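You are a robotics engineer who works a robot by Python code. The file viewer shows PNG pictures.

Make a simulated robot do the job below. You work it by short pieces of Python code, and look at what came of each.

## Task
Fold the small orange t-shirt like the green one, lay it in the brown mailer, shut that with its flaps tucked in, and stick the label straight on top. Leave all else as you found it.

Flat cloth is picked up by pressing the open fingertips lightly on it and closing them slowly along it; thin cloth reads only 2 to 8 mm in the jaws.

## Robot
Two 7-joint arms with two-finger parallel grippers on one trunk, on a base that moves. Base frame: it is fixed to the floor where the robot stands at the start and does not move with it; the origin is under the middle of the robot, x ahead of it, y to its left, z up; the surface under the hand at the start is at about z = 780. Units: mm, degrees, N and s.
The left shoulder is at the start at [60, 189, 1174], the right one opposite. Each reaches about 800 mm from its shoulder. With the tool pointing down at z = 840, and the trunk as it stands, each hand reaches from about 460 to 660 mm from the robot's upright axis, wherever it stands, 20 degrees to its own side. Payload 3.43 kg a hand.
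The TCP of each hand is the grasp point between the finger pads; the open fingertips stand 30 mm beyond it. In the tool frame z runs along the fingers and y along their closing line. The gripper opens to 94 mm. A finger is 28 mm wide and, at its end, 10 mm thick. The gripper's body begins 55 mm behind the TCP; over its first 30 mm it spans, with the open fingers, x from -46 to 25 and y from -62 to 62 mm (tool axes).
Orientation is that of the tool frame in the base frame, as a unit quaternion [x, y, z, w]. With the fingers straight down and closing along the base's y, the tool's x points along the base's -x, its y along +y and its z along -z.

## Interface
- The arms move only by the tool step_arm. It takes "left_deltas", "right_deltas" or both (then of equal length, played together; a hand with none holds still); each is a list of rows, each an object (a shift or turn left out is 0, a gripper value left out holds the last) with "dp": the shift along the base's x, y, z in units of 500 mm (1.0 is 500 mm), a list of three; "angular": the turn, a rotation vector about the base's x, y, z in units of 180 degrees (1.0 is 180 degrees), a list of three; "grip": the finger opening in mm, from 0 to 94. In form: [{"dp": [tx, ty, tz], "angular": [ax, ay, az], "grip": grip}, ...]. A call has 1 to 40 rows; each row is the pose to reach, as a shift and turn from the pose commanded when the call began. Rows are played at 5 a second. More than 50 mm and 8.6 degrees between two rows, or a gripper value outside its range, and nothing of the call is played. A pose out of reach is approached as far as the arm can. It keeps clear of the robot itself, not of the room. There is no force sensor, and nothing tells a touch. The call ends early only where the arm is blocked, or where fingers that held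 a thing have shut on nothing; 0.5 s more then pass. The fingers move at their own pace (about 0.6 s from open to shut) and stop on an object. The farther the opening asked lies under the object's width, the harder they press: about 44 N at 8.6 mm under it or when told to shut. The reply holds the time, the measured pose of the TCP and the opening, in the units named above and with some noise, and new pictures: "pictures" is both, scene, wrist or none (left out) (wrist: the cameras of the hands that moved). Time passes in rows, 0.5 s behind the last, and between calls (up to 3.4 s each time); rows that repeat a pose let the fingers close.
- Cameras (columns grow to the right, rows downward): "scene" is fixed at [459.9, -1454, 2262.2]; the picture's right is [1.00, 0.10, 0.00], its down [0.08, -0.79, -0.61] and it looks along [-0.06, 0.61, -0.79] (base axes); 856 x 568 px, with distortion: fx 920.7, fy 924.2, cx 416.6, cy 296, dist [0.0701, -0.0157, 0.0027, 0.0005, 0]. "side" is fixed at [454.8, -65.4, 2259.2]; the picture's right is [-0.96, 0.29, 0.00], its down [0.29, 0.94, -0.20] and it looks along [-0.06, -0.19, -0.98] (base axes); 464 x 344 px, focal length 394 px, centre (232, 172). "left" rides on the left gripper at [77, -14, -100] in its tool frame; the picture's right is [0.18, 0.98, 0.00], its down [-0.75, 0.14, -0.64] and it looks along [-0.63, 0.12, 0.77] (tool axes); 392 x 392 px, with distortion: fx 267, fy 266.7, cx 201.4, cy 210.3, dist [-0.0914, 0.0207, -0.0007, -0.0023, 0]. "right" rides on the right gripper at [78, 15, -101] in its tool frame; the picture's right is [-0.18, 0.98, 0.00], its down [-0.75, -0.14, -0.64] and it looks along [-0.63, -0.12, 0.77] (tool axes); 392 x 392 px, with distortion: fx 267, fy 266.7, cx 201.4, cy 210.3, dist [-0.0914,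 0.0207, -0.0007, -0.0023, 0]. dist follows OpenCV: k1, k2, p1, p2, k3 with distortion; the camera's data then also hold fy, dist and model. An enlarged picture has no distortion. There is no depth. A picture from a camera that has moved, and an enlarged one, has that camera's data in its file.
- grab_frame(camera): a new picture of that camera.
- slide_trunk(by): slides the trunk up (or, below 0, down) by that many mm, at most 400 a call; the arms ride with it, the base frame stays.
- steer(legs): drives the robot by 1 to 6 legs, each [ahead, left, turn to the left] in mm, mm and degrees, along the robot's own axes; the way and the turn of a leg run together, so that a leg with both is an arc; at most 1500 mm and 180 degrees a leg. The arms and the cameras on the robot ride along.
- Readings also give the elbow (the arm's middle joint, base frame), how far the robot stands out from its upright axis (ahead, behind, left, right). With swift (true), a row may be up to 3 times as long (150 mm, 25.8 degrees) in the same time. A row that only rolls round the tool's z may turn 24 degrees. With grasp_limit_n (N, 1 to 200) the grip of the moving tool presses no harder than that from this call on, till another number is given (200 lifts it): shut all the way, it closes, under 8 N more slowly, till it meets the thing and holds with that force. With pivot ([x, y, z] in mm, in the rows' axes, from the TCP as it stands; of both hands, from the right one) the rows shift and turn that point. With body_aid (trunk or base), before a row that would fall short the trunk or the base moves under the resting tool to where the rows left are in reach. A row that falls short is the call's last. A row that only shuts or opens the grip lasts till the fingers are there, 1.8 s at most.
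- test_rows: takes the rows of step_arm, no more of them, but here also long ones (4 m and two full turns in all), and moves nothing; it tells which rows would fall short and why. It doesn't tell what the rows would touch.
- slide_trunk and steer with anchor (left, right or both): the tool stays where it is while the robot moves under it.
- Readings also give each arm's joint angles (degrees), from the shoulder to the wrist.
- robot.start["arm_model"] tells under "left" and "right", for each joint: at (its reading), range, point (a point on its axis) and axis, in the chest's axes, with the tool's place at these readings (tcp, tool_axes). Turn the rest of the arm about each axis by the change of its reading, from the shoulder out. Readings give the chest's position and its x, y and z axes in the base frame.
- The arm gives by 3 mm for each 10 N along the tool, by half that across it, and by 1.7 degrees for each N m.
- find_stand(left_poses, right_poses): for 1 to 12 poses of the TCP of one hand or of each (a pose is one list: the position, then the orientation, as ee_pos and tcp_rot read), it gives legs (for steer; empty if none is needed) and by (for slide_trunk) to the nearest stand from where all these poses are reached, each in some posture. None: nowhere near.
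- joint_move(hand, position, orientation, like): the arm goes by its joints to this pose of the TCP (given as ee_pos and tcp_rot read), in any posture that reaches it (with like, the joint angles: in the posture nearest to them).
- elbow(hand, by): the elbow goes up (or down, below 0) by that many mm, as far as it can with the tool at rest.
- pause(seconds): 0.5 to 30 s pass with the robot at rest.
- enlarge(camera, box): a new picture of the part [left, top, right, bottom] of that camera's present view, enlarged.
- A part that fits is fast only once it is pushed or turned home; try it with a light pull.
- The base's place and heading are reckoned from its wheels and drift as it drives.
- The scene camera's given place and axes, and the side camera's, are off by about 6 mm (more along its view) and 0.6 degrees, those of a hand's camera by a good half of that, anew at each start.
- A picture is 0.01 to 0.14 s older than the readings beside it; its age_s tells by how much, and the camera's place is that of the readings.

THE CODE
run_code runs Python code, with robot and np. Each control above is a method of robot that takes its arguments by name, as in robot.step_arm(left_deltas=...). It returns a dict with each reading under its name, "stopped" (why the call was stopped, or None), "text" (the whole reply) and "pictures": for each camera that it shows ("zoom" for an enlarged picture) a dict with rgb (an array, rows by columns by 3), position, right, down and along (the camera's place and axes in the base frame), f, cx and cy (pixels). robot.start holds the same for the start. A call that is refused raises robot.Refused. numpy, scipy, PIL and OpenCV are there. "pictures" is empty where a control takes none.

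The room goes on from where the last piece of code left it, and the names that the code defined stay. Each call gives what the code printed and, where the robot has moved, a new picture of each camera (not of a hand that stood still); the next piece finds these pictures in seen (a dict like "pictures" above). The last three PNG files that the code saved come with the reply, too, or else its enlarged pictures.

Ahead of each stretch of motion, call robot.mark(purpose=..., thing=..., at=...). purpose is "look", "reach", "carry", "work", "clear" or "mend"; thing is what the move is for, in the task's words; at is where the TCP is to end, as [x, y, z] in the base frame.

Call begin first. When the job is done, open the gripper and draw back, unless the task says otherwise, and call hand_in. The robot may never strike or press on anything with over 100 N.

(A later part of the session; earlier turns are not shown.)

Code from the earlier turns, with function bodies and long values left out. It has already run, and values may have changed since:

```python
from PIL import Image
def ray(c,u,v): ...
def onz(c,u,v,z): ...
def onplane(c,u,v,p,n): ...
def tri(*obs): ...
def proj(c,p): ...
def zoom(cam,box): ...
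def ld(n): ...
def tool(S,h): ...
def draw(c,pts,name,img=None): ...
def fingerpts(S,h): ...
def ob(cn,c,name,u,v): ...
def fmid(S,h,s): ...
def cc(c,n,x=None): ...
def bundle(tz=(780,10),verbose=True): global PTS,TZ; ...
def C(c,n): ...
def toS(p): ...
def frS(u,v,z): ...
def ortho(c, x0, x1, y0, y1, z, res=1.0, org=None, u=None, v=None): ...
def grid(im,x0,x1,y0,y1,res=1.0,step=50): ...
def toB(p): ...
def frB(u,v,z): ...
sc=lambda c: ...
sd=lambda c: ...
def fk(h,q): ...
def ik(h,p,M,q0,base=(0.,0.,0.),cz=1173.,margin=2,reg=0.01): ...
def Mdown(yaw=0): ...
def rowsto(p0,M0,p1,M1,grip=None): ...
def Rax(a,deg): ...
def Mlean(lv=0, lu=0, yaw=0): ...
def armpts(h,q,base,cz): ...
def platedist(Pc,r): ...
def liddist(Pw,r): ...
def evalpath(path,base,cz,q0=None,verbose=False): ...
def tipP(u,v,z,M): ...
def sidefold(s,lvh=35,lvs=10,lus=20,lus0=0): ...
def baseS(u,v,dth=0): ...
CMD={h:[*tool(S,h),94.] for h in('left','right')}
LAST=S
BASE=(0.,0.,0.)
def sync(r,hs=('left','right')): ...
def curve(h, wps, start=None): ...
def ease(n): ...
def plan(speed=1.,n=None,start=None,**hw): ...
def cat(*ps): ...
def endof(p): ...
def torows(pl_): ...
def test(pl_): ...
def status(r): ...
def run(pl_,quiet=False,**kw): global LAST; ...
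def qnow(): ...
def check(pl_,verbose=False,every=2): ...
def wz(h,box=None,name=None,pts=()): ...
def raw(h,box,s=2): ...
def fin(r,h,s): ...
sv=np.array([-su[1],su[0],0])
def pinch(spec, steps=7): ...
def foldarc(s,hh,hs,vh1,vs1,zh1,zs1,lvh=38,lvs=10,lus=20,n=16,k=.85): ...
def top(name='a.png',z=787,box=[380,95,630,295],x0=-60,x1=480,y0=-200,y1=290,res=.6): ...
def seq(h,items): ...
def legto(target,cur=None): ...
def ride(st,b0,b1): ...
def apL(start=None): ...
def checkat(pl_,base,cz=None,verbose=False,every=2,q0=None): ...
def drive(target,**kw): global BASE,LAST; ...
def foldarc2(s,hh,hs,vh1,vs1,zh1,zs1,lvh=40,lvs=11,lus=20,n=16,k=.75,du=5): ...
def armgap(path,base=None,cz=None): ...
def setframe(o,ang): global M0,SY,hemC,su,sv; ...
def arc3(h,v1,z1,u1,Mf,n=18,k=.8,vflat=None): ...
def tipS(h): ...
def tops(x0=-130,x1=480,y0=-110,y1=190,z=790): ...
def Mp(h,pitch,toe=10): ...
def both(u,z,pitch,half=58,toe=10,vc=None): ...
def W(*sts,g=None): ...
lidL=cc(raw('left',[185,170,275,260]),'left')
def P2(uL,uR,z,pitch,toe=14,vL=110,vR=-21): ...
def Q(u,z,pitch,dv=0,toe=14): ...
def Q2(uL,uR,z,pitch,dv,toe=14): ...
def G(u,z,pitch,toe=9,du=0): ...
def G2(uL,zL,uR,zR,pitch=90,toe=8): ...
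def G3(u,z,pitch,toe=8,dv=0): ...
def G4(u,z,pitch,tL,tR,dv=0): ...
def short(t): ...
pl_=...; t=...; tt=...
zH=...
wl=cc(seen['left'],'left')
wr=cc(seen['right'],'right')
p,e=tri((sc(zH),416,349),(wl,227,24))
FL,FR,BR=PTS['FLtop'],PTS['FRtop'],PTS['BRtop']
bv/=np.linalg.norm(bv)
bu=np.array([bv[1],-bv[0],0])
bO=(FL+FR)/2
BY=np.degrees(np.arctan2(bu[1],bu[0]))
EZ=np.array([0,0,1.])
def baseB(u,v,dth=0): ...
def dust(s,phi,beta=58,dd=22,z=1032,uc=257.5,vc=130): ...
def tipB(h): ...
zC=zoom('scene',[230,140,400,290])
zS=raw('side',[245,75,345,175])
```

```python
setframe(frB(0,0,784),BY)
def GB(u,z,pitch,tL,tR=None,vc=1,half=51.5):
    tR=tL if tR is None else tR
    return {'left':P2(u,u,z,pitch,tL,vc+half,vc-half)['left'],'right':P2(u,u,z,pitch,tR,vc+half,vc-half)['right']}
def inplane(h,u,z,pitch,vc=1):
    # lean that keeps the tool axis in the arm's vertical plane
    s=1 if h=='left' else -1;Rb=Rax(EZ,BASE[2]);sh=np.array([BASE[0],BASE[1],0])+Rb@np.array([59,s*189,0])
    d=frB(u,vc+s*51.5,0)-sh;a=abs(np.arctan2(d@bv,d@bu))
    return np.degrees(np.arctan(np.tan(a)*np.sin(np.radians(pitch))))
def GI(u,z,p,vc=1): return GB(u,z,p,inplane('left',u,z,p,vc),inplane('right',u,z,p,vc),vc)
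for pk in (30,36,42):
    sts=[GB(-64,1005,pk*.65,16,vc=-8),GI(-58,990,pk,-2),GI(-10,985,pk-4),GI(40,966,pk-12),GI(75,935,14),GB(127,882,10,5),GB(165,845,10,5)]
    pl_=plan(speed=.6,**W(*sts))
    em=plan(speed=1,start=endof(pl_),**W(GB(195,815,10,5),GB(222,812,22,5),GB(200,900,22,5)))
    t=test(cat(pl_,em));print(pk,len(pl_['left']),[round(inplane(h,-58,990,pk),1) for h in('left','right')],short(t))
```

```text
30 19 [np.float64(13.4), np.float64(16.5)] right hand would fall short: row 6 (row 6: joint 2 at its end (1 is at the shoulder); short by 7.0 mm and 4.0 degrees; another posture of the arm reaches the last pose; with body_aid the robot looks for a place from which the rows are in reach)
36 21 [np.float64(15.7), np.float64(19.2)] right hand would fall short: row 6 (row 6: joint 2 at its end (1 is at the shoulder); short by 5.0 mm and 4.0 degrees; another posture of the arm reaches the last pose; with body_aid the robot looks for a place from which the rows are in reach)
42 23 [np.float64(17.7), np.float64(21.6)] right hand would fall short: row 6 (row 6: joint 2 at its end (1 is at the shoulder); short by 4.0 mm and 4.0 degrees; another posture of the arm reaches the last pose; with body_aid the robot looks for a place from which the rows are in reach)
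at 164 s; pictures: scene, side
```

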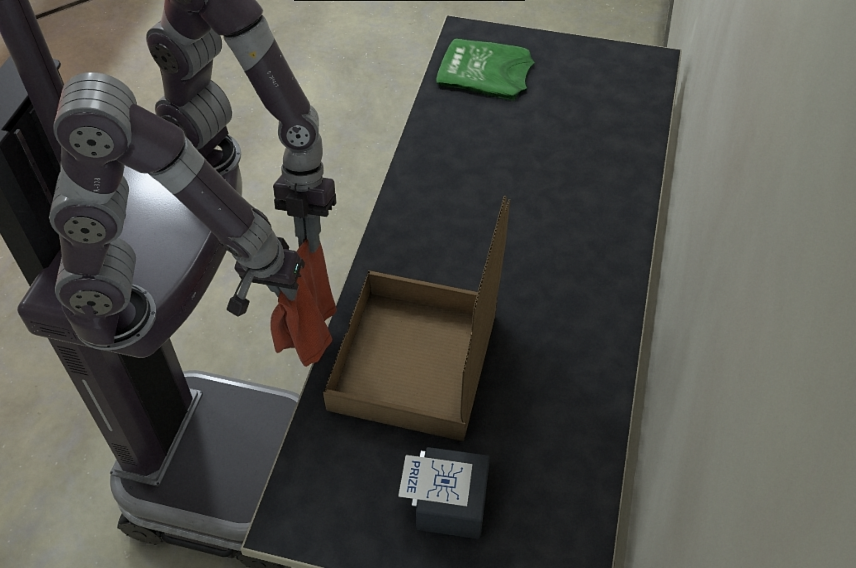

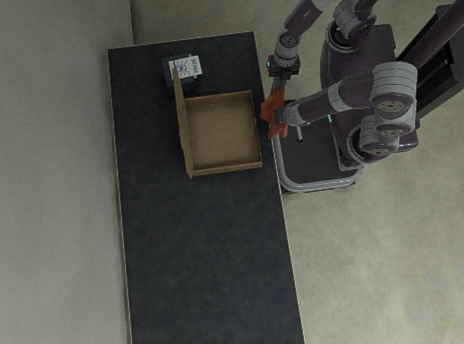

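```python
ok=False
for pk,u1 in ((24,-42),(27,-38),(30,-30),(30,-20)):
    sts=[GB(u1-14,1005,pk*.65,15,vc=-8),GI(u1,990,pk,-2),GI(5,982,pk-4),GI(44,964,pk-10),GI(78,935,12),GB(112,900,10,5)]
    pl_=plan(speed=.6,**W(*sts))
    em=plan(speed=1,start=endof(pl_),**W(GB(165,845,10,5),GB(195,815,10,5),GB(222,812,22,5),GB(200,900,22,5)))
    t=test(cat(pl_,em));print(pk,u1,len(pl_['left']),short(t))
    if t.startswith('every'): ok=True;break
def boxviews():
    Image.fromarray(zoom('scene',[295,225,505,445])['rgb']).save('a.png')
    zB=raw('side',[165,75,290,190]);Image.fromarray(grid(ortho(sd(zB),-70,290,-190,190,800,.5),-70,290,-190,190,.5)).save('b.png')
if ok:
    robot.mark(purpose='carry',thing='orange t-shirt (lay it in the mailer)',at=GB(195,815,10,5)['right'][0].tolist())
    r=run(pl_);boxviews()
```

```text
24 -42 14 left hand would fall short: row 6 (row 6: joint 2 at its end (1 is at the shoulder); short by 8.0 mm and 3.0 degrees; another posture of the arm reaches the last pose; with body_aid the robot looks for a place from which the rows are in reach) | right hand would
27 -38 14 left hand would fall short: row 6 (row 6: joint 2 at its end (1 is at the shoulder); short by 8.0 mm and 4.0 degrees; another posture of the arm reaches the last pose; with body_aid the robot looks for a place from which the rows are in reach) | right hand would
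30 -30 15 right hand would fall short: row 6 (row 6: joint 2 at its end (1 is at the shoulder); short by 7.0 mm and 4.0 degrees; another posture of the arm reaches the last pose; with body_aid the robot looks for a place from which the rows are in reach)
30 -20 15 right hand would fall short: row 6 (row 6: joint 2 at its end (1 is at the shoulder); short by 3.0 mm and 2.0 degrees; another posture of the arm reaches the last pose; with body_aid the robot looks for a place from which the rows are in reach)
at 164 s; pictures: scene, side
```

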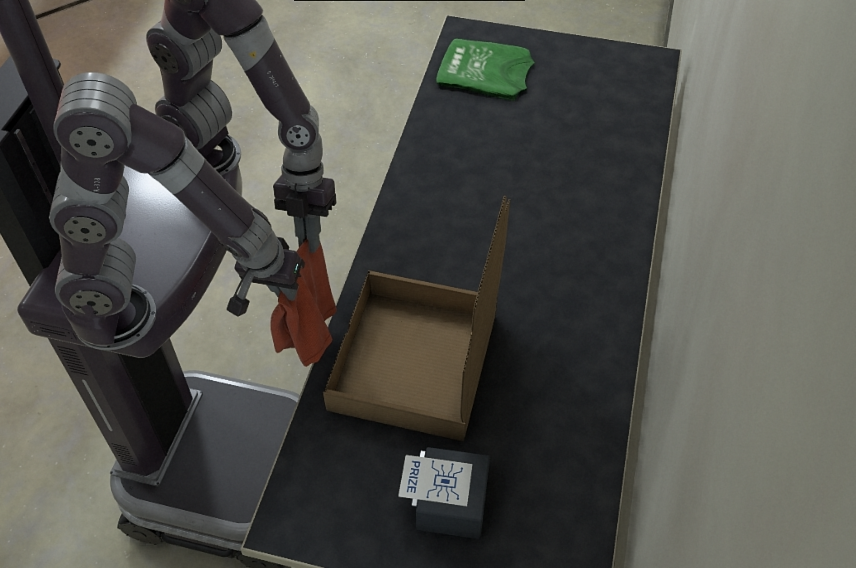

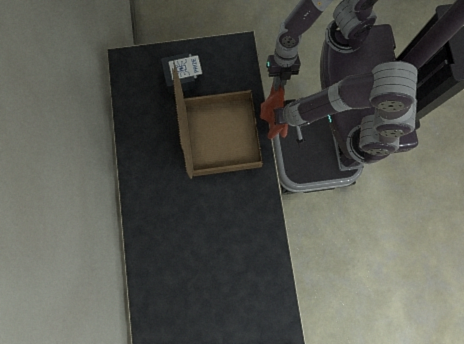

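```python
ok=False
for sp,pk,u1,tm in ((.4,28,-25,17),(.4,30,-15,18),(.3,28,-25,19),(.4,33,-10,19),(.3,33,-5,20)):
    sts=[GB(u1-18,1005,pk*.65,tm,vc=-8),GI(u1,990,pk,-2),GI(u1+30,982,pk-4),GI(48,962,pk-10),GI(78,935,12),GB(112,900,10,5)]
    pl_=plan(speed=sp,**W(*sts))
    em=plan(speed=1,start=endof(pl_),**W(GB(165,845,10,5),GB(195,815,10,5),GB(222,812,22,5),GB(200,900,22,5)))
    t=test(cat(pl_,em));print(sp,pk,u1,len(pl_['left']),short(t))
    if t.startswith('every'): ok=True;break
if ok:
    robot.mark(purpose='carry',thing='orange t-shirt (lay it in the mailer)',at=GB(195,815,10,5)['right'][0].tolist())
    r=run(pl_);boxviews()
```

```text
0.4 28 -25 20 left hand would fall short: row 8 (row 8: joint 2 at its end (1 is at the shoulder); short by 4.0 mm and 2.0 degrees; another posture of the arm reaches the last pose; with body_aid the robot looks for a place from which the rows are in reach) | right hand would
0.4 30 -15 21 left hand would fall short: row 9 (row 9: joint 2 at its end (1 is at the shoulder); short by 3.0 mm and 2.0 degrees; another posture of the arm reaches the last pose; with body_aid the robot looks for a place from which the rows are in reach) | right hand would
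0.3 28 -25 27 every row is in reach
left pos [ 341.2 -436.   929.3] meas-cmd [-0.2  1.  -0.1] rot 0.2 w 8.2 q [-14.1, 35.4, 20.2, 98.1, 9.5, 15.4, -85.1]
right pos [ 323.5 -543.5  930.2] meas-cmd [-1.1  0.4  0.8] rot 0.2 w 8.2 q [-19.7, 22.7, 48.1, 74.2, 3.5, 24.0, -74.4]
t 170.2 chest [-142.0, -433.3, 1167.9] base [-144.5, -430.2, -9.0] stopped None
at 170 s; pictures: scene, right, left, side, a.png, b.png
```

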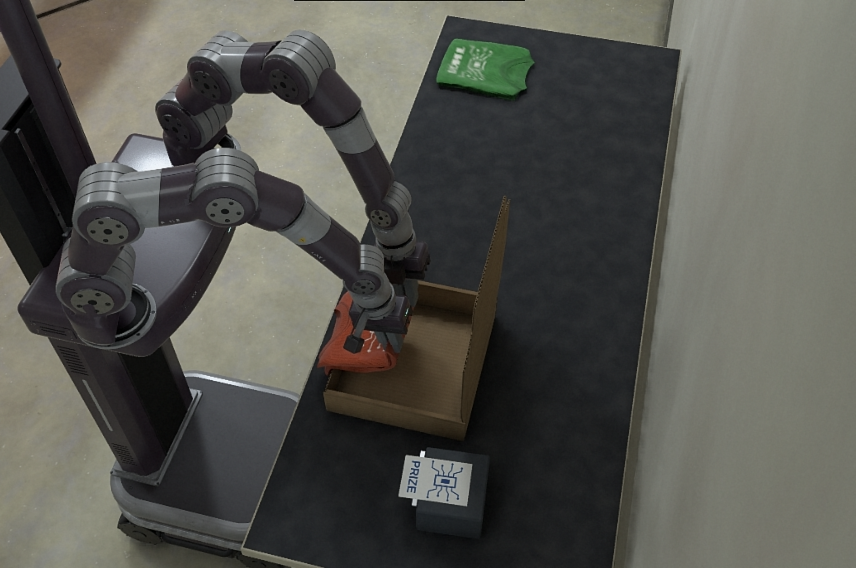

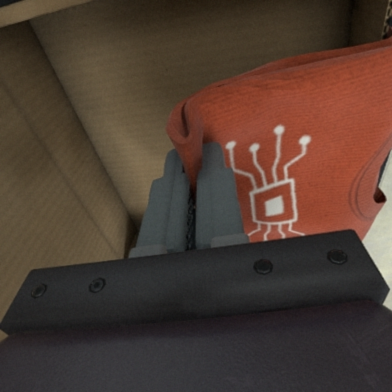

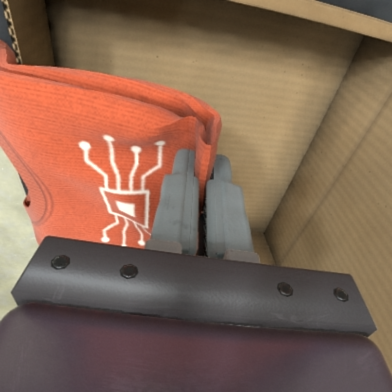

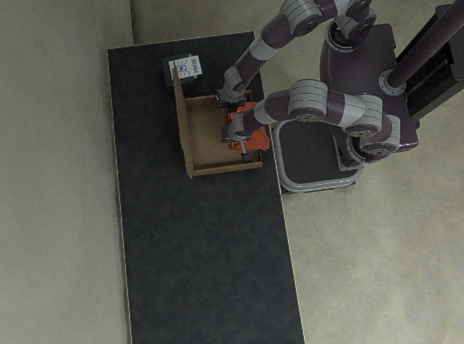

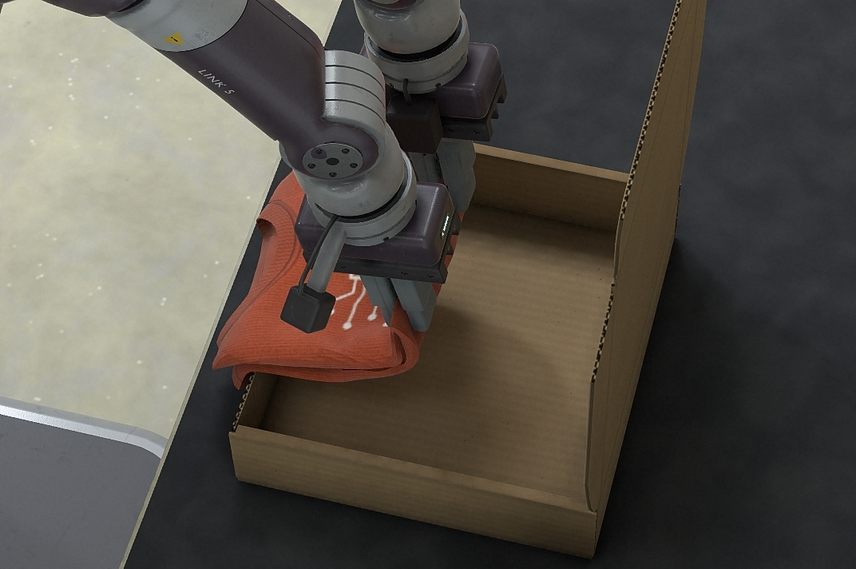

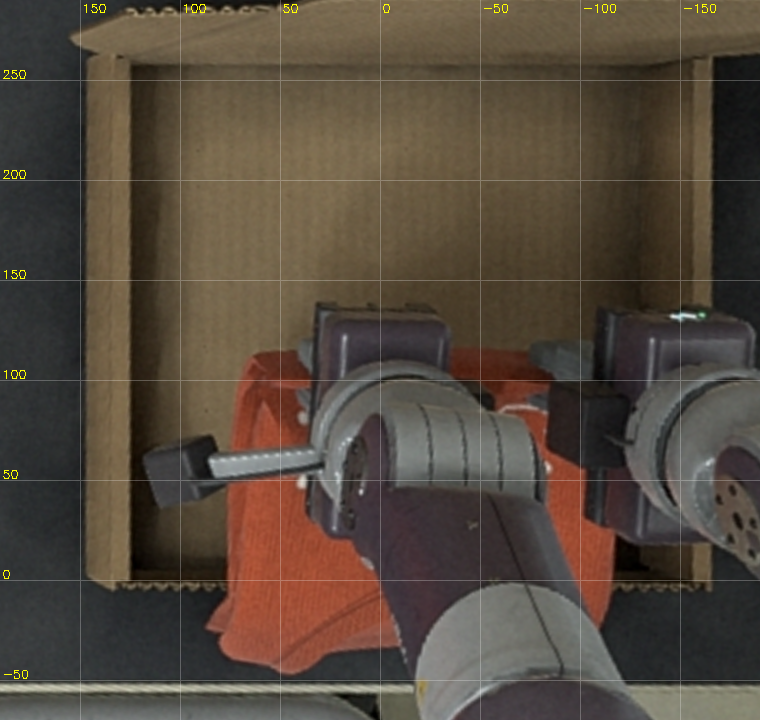

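```python
pl_=plan(speed=.35,**W(GB(150,862,8,6),GB(178,832,6,7),GB(192,816,5,7)))
t=test(pl_);print(len(pl_['left']),t)
if t.startswith('every'):
    r=run(pl_);boxviews()
```

```text
10 every row is in reach
left pos [ 422.8 -447.5  846.3] meas-cmd [-0.4  1.3  0.6] rot 0.1 w 8.2 q [-10.3, 62.1, 13.0, 69.2, 11.9, 29.8, -89.8]
right pos [ 405.3 -557.9  846.2] meas-cmd [-0.8 -0.1  0.5] rot 0.5 w 8.2 q [-15.0, 55.0, 34.7, 47.6, 9.0, 36.0, -82.8]
t 172.4 chest [-141.1, -433.5, 1167.7] base [-144.5, -430.2, -9.0] stopped None
at 172 s; pictures: scene, right, left, side, a.png, b.png
```

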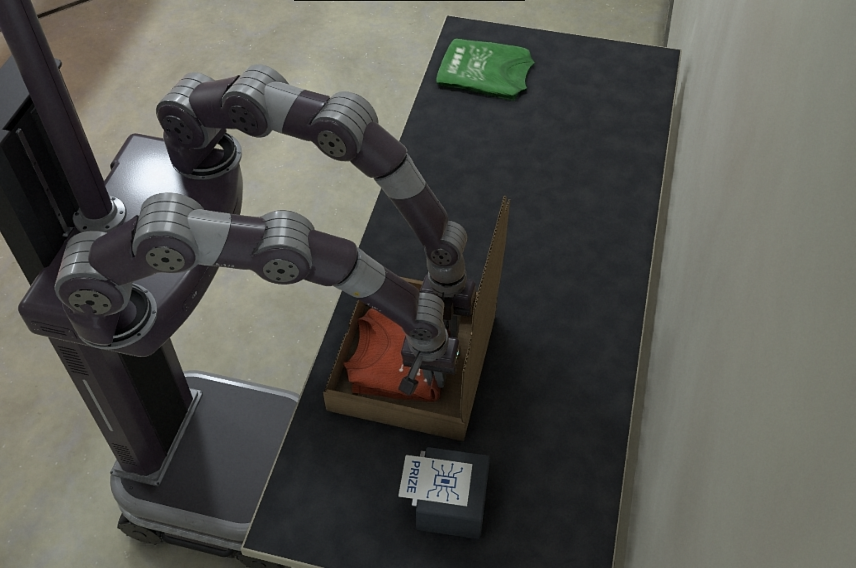

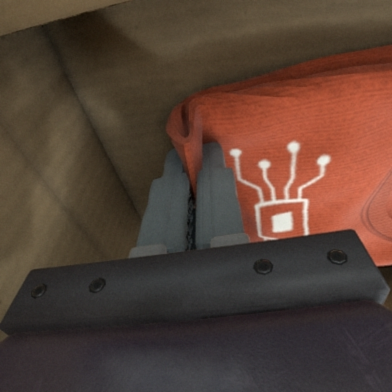

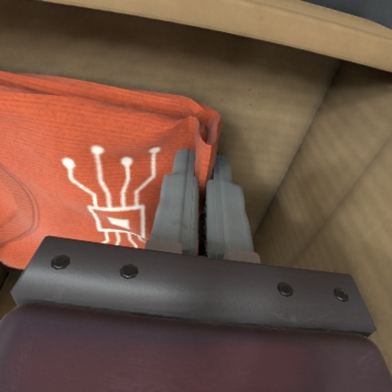

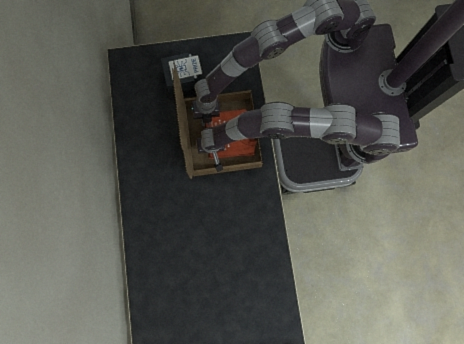

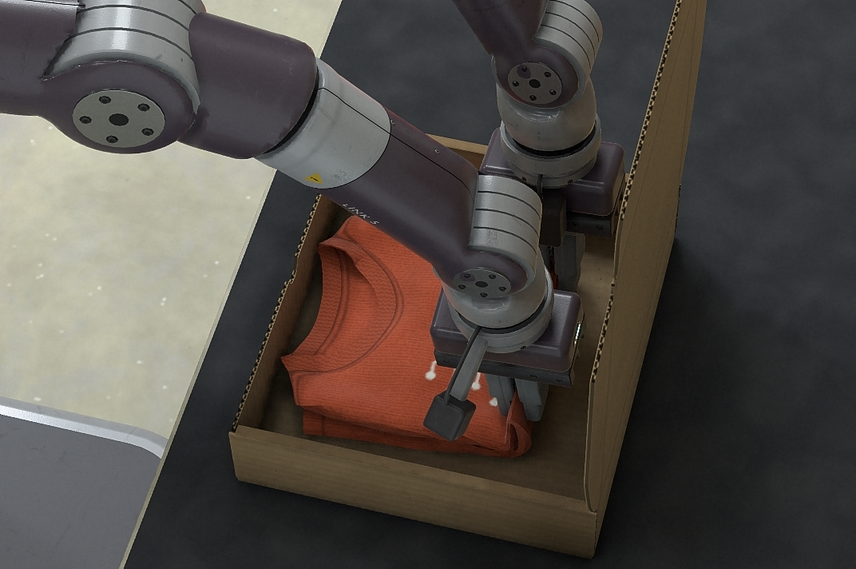

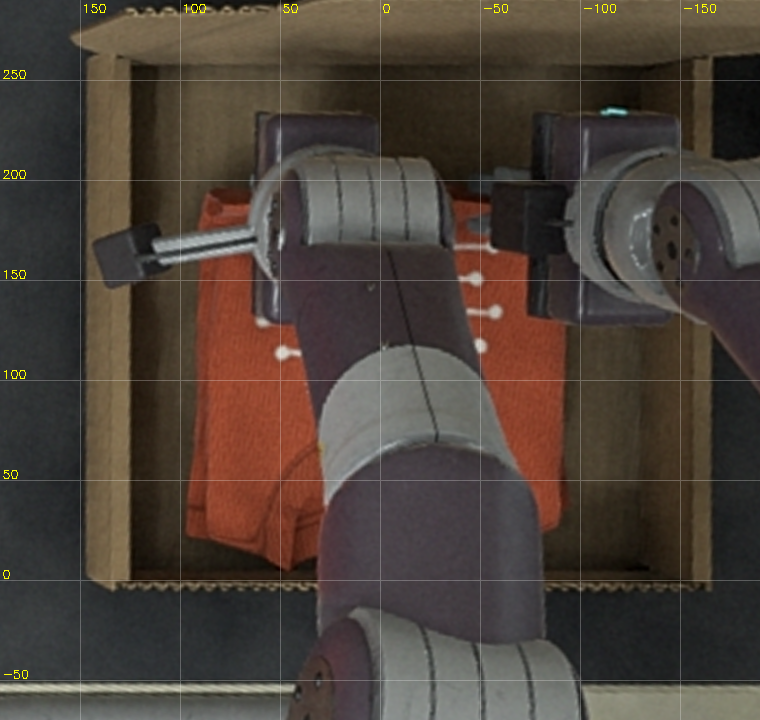

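```python
items=[(197,814,5,0),(202,813,6,0),(203,813,7,16),(208,813,9,22),(215,814,12,22),(222,818,15,22),(226,828,18,22),(227,845,20,22),(222,870,22,22),(205,900,22,26),(180,925,20,30),(160,940,18,30)]
pl_={h:[(*GB(u,z,p,7)[h],g) for u,z,p,g in items] for h in('left','right')}
t=test(pl_);print(t,check(pl_))
if t.startswith('every'):
    robot.mark(purpose='clear',thing='orange t-shirt (let go in the mailer)',at=pl_['right'][-1][0].tolist())
    r=run(pl_);boxviews()
    Image.fromarray(np.hstack([raw('left',[0,0,392,300])['rgb'],raw('right',[0,0,392,300])['rgb']])).save('c.png')
```

```text
every row is in reach {'e': 0, 'plate': 234, 'arms': 25, 'lid': -1}
left pos [ 384.3 -442.   968.9] meas-cmd [-0.8  0.8  0.6] rot 0.1 w 30.4 q [-12.5, 32.3, 20.0, 94.8, 12.1, 14.0, -89.5]
right pos [ 367.  -551.3  969.3] meas-cmd [-0.9  0.5  1. ] rot 0.2 w 30.4 q [-17.9, 20.8, 46.3, 72.2, 3.5, 21.4, -76.7]
t 175.6 chest [-141.9, -433.2, 1167.8] base [-144.5, -430.2, -9.0] stopped None
at 176 s; pictures: scene, right, left, side, a.png, b.png, c.png
```

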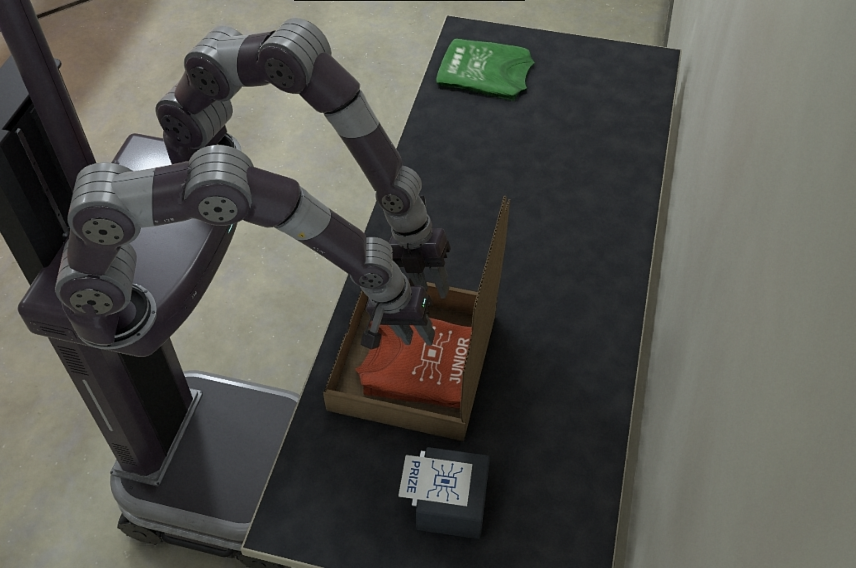

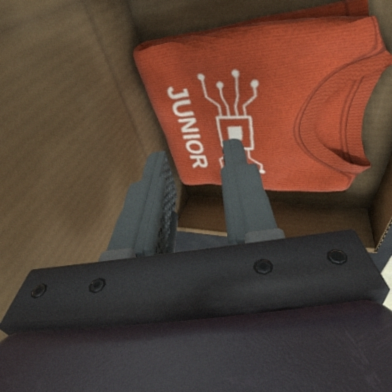

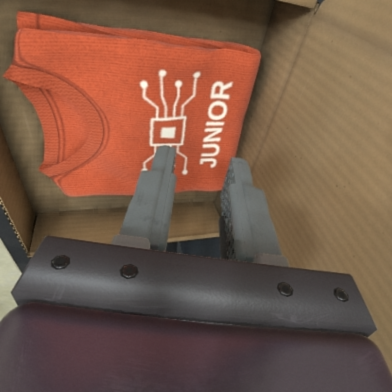

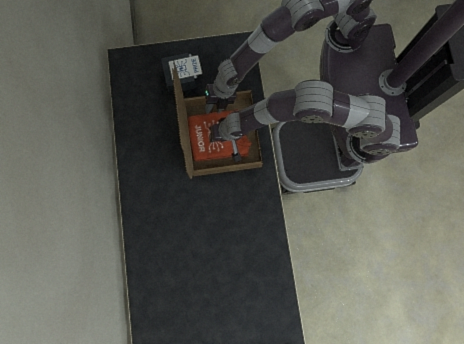

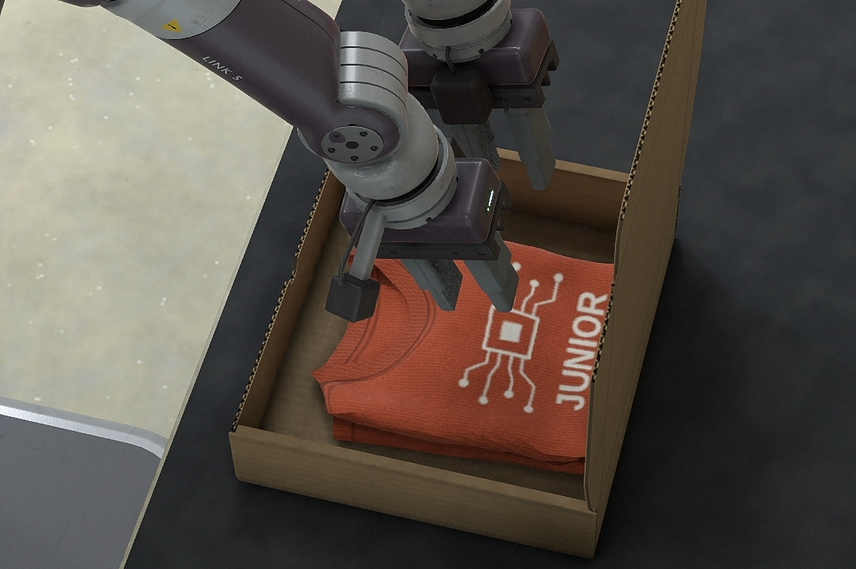

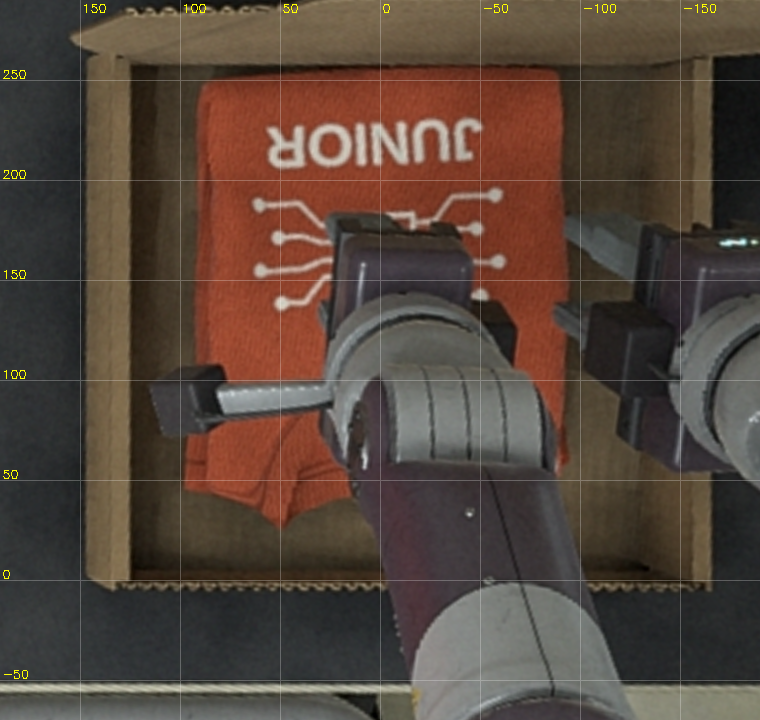

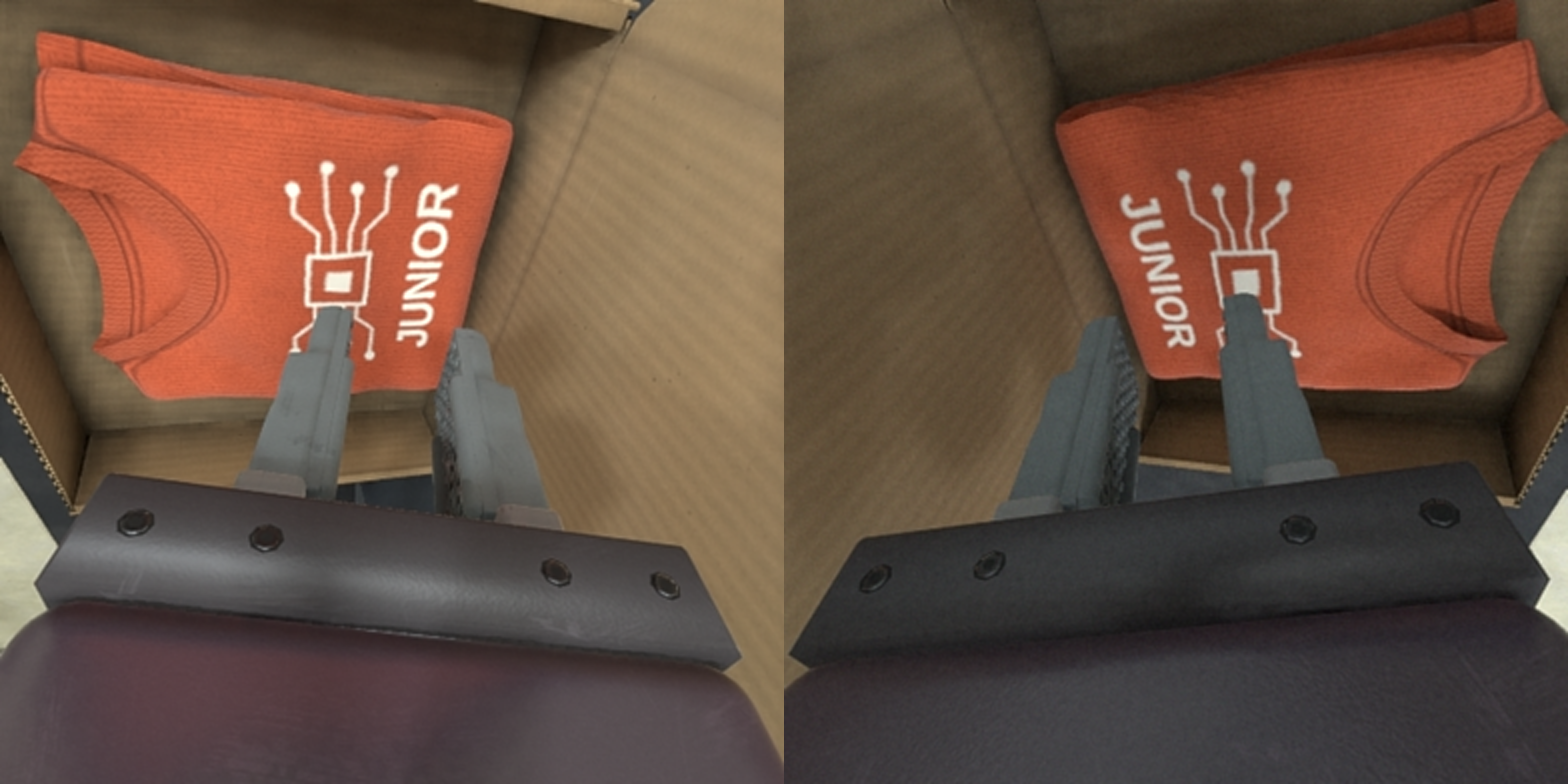

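```python
def sh(st,du,dz,dv=0): return {h:(st[h][0]+bu*du+bv*dv+EZ*dz,st[h][1]) for h in st}
def D(phi,back=0,beta=60,**k):
    o={}
    for h,s in(('left',1),('right',-1)):
        p,M=dust(s,phi,beta,**k);o[h]=(p-M[:,2]*back,M)
    return o
for du,dz in((-74,-170),(-74,-210),(-90,-190)):
    f=lambda st:sh(st,du,dz,-14)
    p1=plan(speed=1,**W(f(D(0,115))))
    p2=plan(speed=1,start=endof(p1),**W(*[f(D(a)) for a in(0,20,40,60,80,100,122)]))
    print(du,dz,len(p1['left']),len(p2['left']),short(test(cat(p1,p2))))
```

```text
-74 -170 7 21 left hand would fall short: row 6, 7, 8, 9 (row 6: joint 6 at its end (1 is at the shoulder); short by 15.0 mm and 3.0 degrees; another posture of the arm reaches the last pose; with body_aid the robot looks for a place from which the rows are in reach) | right 
-74 -210 7 21 left hand would fall short: row 6, 7, 8 (row 6: joint 6 at its end (1 is at the shoulder); short by 6.0 mm and 1.0 degrees; another posture of the arm reaches the last pose; with body_aid the robot looks for a place from which the rows are in reach) | right hand
-90 -190 7 21 left hand would fall short: row 6, 7, 8 (row 6: joint 6 at its end (1 is at the shoulder); short by 5.0 mm and 1.0 degrees; another posture of the arm reaches the last pose; with body_aid the robot looks for a place from which the rows are in reach) | right hand
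at 176 s; pictures: scene, side
```

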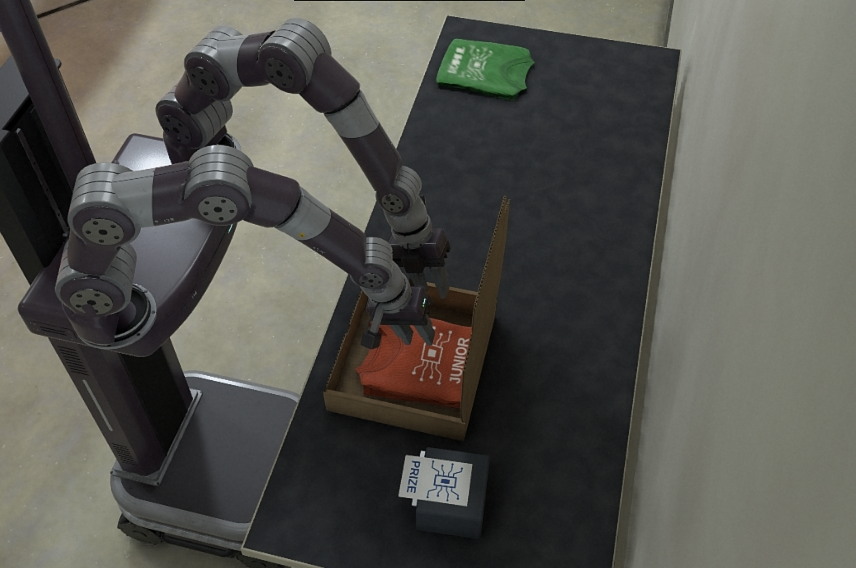

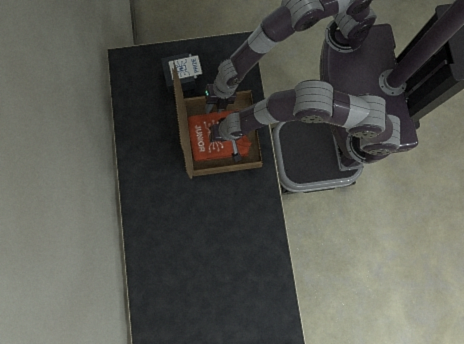

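```python
def outw(st,dv,du=0,dz=0): return {h:(st[h][0]+bv*s*dv+bu*du+EZ*dz,st[h][1]) for h,s in(('left',1),('right',-1))}
du,dz=-76,-200
f=lambda st:sh(st,du,dz,-14)
p1=plan(speed=1,**W(f(outw(D(0),65,-35,70)),g=[36]))
p2=plan(speed=1,start=endof(p1),**W(*[f(s_) for s_ in [outw(D(0),55)]+[D(a) for a in(0,20,40,60,80,100,122)]]))
t=test(cat(p1,p2));print(short(t))
if t.startswith('every'):
    robot.mark(purpose='reach',thing='brown mailer (side flaps of the lid)',at=D(0)['right'][0].tolist())
    r=run(p1)
    r=robot.slide_trunk(by=200);LAST=r;sync(r);status(r)
    r=drive(baseB(-298,0))
    print(tipS('left'),tipS('right'),toB(np.array([*BASE[:2],0])),BASE[2]-BY)
    zC=zoom('scene',[410,150,590,400]);draw(sc(zC),fingerpts(LAST,'right')+fingerpts(LAST,'left'),'a.png')
    zS=raw('side',[140,30,260,210]);draw(sd(zS),fingerpts(LAST,'right')+fingerpts(LAST,'left'),'b.png')
```

```text
every row is in reach
left pos [ 405.1 -280.6  928.5] meas-cmd [-0.9  1.7  0.5] rot 0.1 w 36.3 q [18.5, 48.8, 22.5, 69.3, 35.4, 55.2, -132.9]
right pos [ 332.9 -740.1  928.8] meas-cmd [-1.   0.5  0.8] rot 0.2 w 36.3 q [17.0, 44.9, 31.3, 62.6, 35.2, 56.1, -131.2]
t 177.7 chest [-141.6, -433.5, 1171.4] base [-144.5, -430.2, -9.0] stopped None
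left pos [ 405.2 -281.5 1127.7] meas-cmd [0. 0. 0.] rot 0.0 w 36.3 q [18.4, 50.3, 18.8, 72.2, 35.6, 54.6, -133.3]
right pos [ 333.4 -740.  1127.5] meas-cmd [0. 0. 0.] rot 0.0 w 36.3 q [17.0, 45.3, 30.2, 63.6, 35.2, 55.9, -131.2]
t 180.4 chest [-141.1, -433.4, 1370.0] base [-144.5, -430.2, -9.0] stopped None
left pos [ 483.4 -279.  1127.3] meas-cmd [0. 0. 0.] rot 0.0 w 36.3 q [18.4, 49.9, 18.9, 72.4, 35.6, 54.6, -133.3]
right pos [ 411.6 -737.7 1127.4] meas-cmd [0. 0. 0.] rot 0.0 w 36.3 q [17.0, 44.9, 30.3, 63.9, 35.2, 55.9, -131.3]
t 182.1 chest [-62.3, -432.3, 1368.8] base [-64.3, -432.1, -9.1] stopped None
[ 222.5  218.3 1101.3] [ 222.9 -216.1 1101.4] [-294.8   -3.1    0. ] -0.1586506732065569
at 182 s; pictures: scene, right, left, side, a.png, b.png
```

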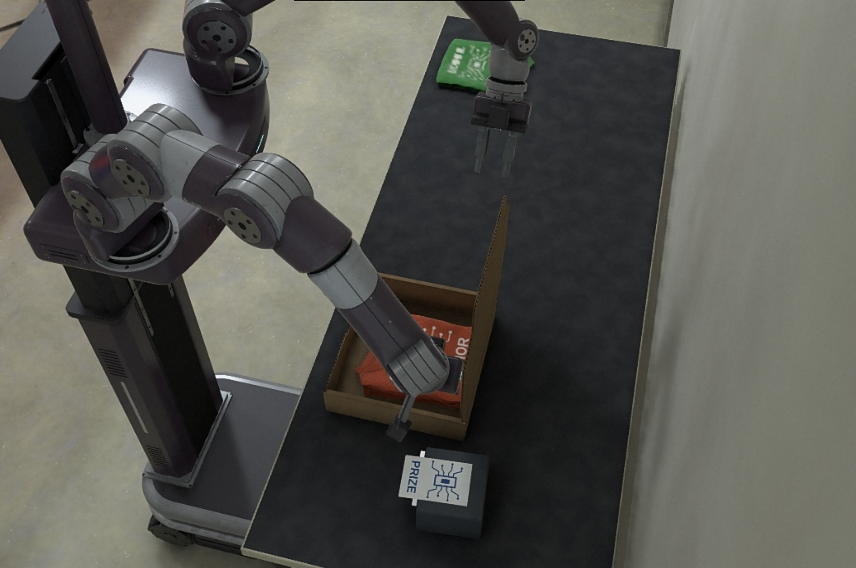

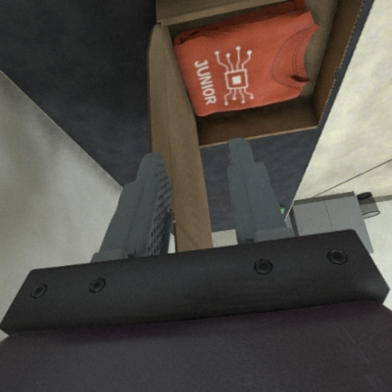

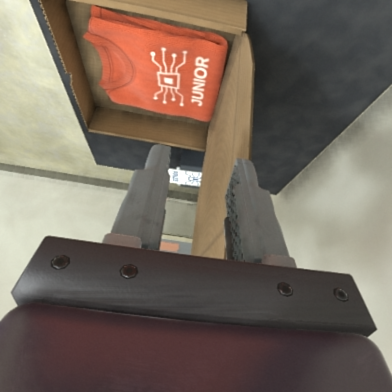

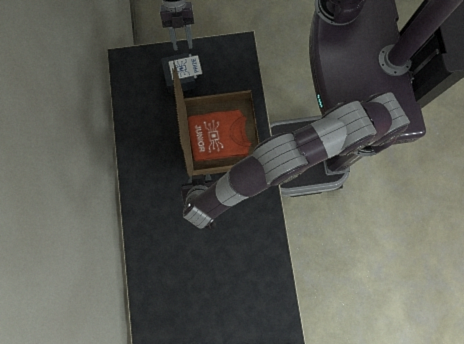

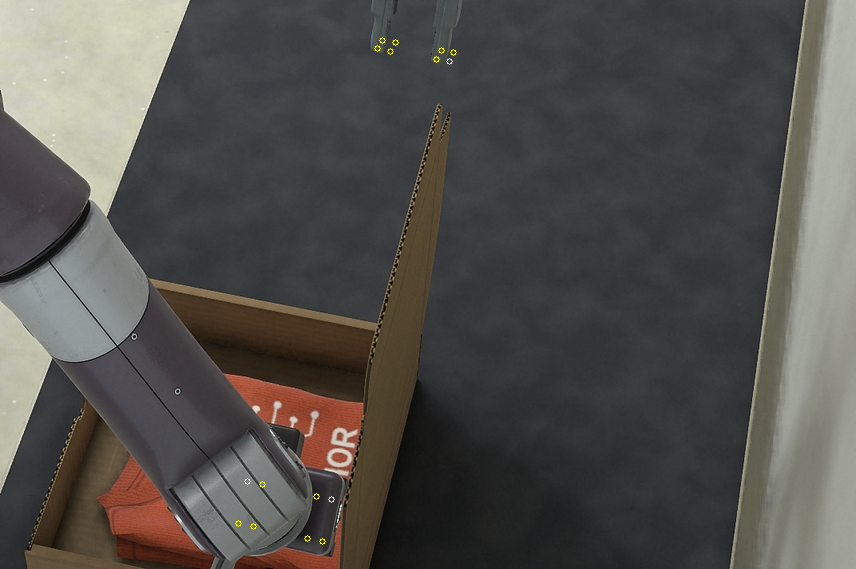

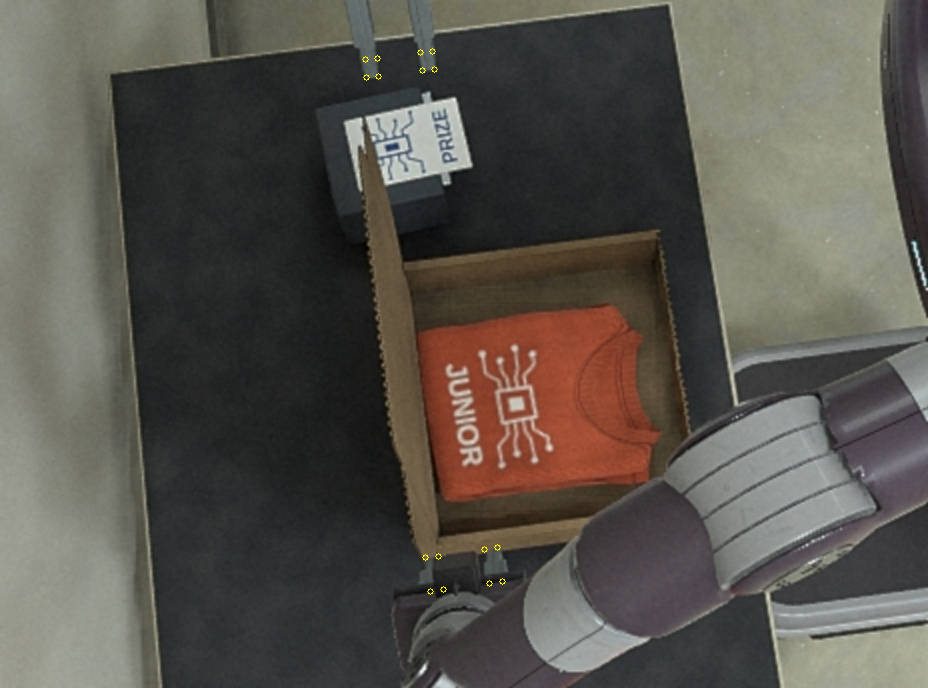

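```python
def lp(c,u,v,uu=257): return toB(onplane(c,u,v,frB(uu,0,0),bu))
print('right flap outline',[lp(lidL,*uv)[1:].tolist() for uv in[(165,592),(290,625),(545,652),(620,603),(640,603)]])
print('right crease',[lp(lidL,*uv)[1:].tolist() for uv in[(170,552),(620,600)]])
print('left outline',[lp(lidL,*uv)[1:].tolist() for uv in[(232,128),(300,112),(400,101),(537,95),(660,112)]])
print('left crease',[lp(lidL,*uv)[1:].tolist() for uv in[(225,167),(600,213)]])
wl=cc(raw('left',[170,0,300,130]),'left');wr=cc(raw('right',[110,0,240,130]),'right')
cre=[frB(257,s*130,z) for s in(1,-1) for z in range(850,1101,25)]+[frB(257,s*185,z) for s in(1,-1) for z in range(925,1080,25)]+[frB(u,s*v,848) for s in(1,-1) for v in(133,145) for u in (257,220,180)]
draw(wl,cre,'a.png');draw(wr,cre,'b.png')
```

```text
right flap outline [[-163.32777462754618, 907.2985420293378], [-182.86516693532607, 968.4250612680339], [-184.92921521700202, 1089.2185634523591], [-131.9337438895978, 1106.4666697350558], [-130.11869835177797, 1115.0656265774426]]
right crease [[-127.01427638447025, 902.9101535634993], [-129.23846060140554, 1105.5088225097736]]
left outline [[157.2758010410733, 871.5036152440099], [169.4448055082938, 891.4182537288625], [180.9589307166075, 921.6090595048659], [192.21978082074173, 963.620062980712], [191.75896079732163, 1004.8626825332632]]
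left crease [[136.87806164477675, 873.3232679565068], [137.09946076011366, 1003.7371312366578]]
at 182 s; pictures: a.png, b.png
```

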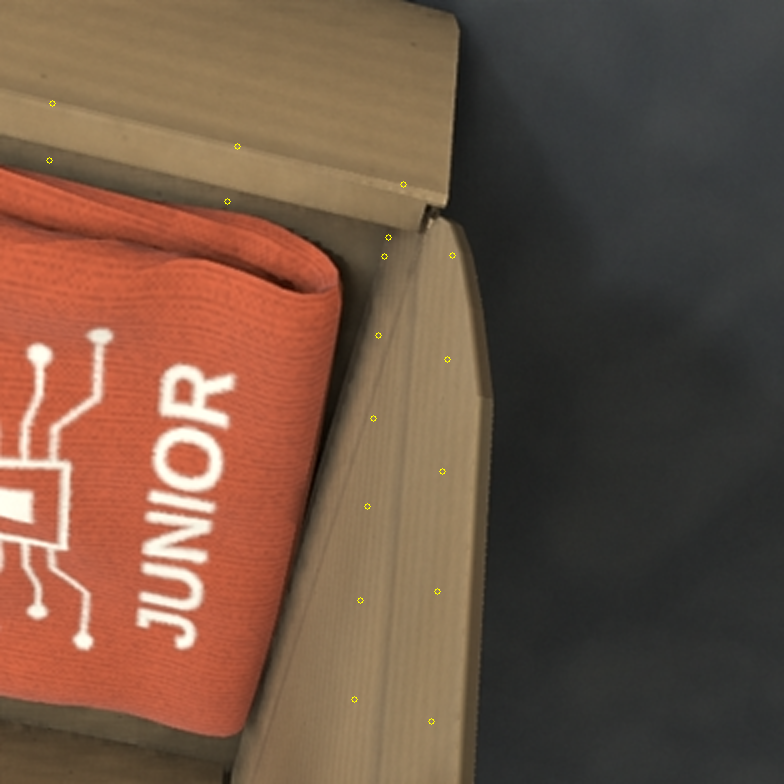

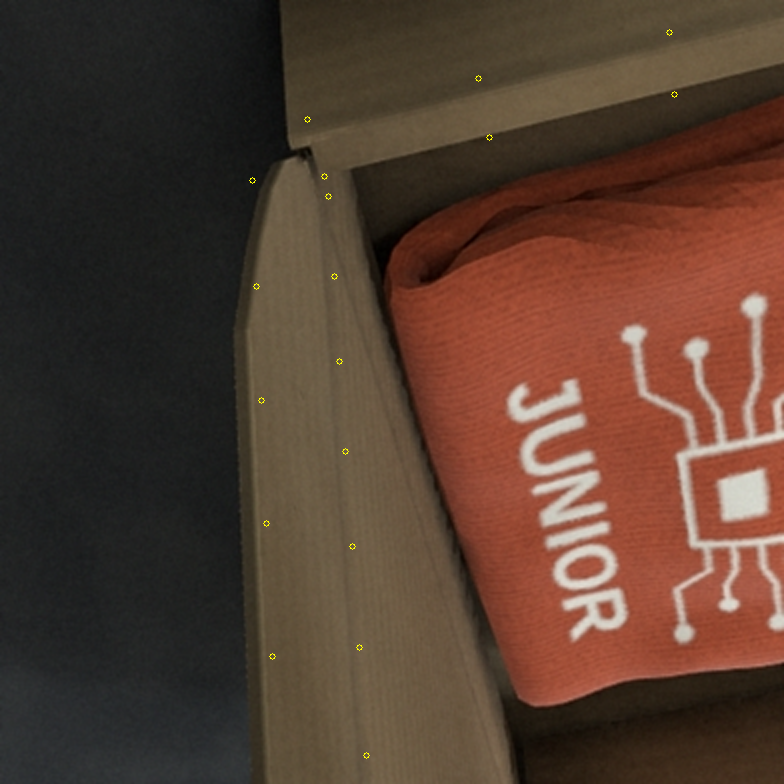

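```python
UC={'left':263.,'right':261.}
def D(phi,back=0,beta=60,dd=28,z=1032):
    o={}
    for h,s in(('left',1),('right',-1)):
        p,M=dust(s,phi,beta,dd=dd,z=z,uc=UC[h]-1.5*np.sin(np.radians(phi)),vc=131);o[h]=(p-M[:,2]*back,M)
    return o
p1=plan(speed=.6,**W(outw(D(0),52,-2,12),outw(D(0),22),D(0),g=[36,34,26]))
p2=plan(speed=.9,start=endof(p1),**W(*[D(a) for a in range(0,126,25)]))
t=test(cat(p1,p2));print(short(t))
if t.startswith('every'):
    e=endof(p1)
    r=run(cat(p1,{h:[(e[h][0],e[h][1],7)] for h in e}))
    Image.fromarray(np.hstack([raw('left',[110,40,310,260])['rgb'],raw('right',[90,40,290,260])['rgb']])).save('c.png')
    zS=raw('side',[140,30,260,210]);Image.fromarray(zS['rgb']).save('b.png')
```

```text
every row is in reach
left pos [ 513.  -344.1 1058.9] meas-cmd [-1.2 -0.2  0.9] rot 0.3 w 6.6 q [10.4, 67.4, 10.9, 63.0, 38.7, 51.4, -128.6]
right pos [ 456.7 -687.9 1058.1] meas-cmd [-1.5 -0.6  0.1] rot 0.2 w 7.6 q [9.6, 63.4, 20.1, 56.9, 38.8, 52.1, -127.6]
t 184.4 chest [-64.2, -432.2, 1369.2] base [-64.7, -432.1, -9.1] stopped None
at 184 s; pictures: scene, right, left, side, c.png, b.png
```

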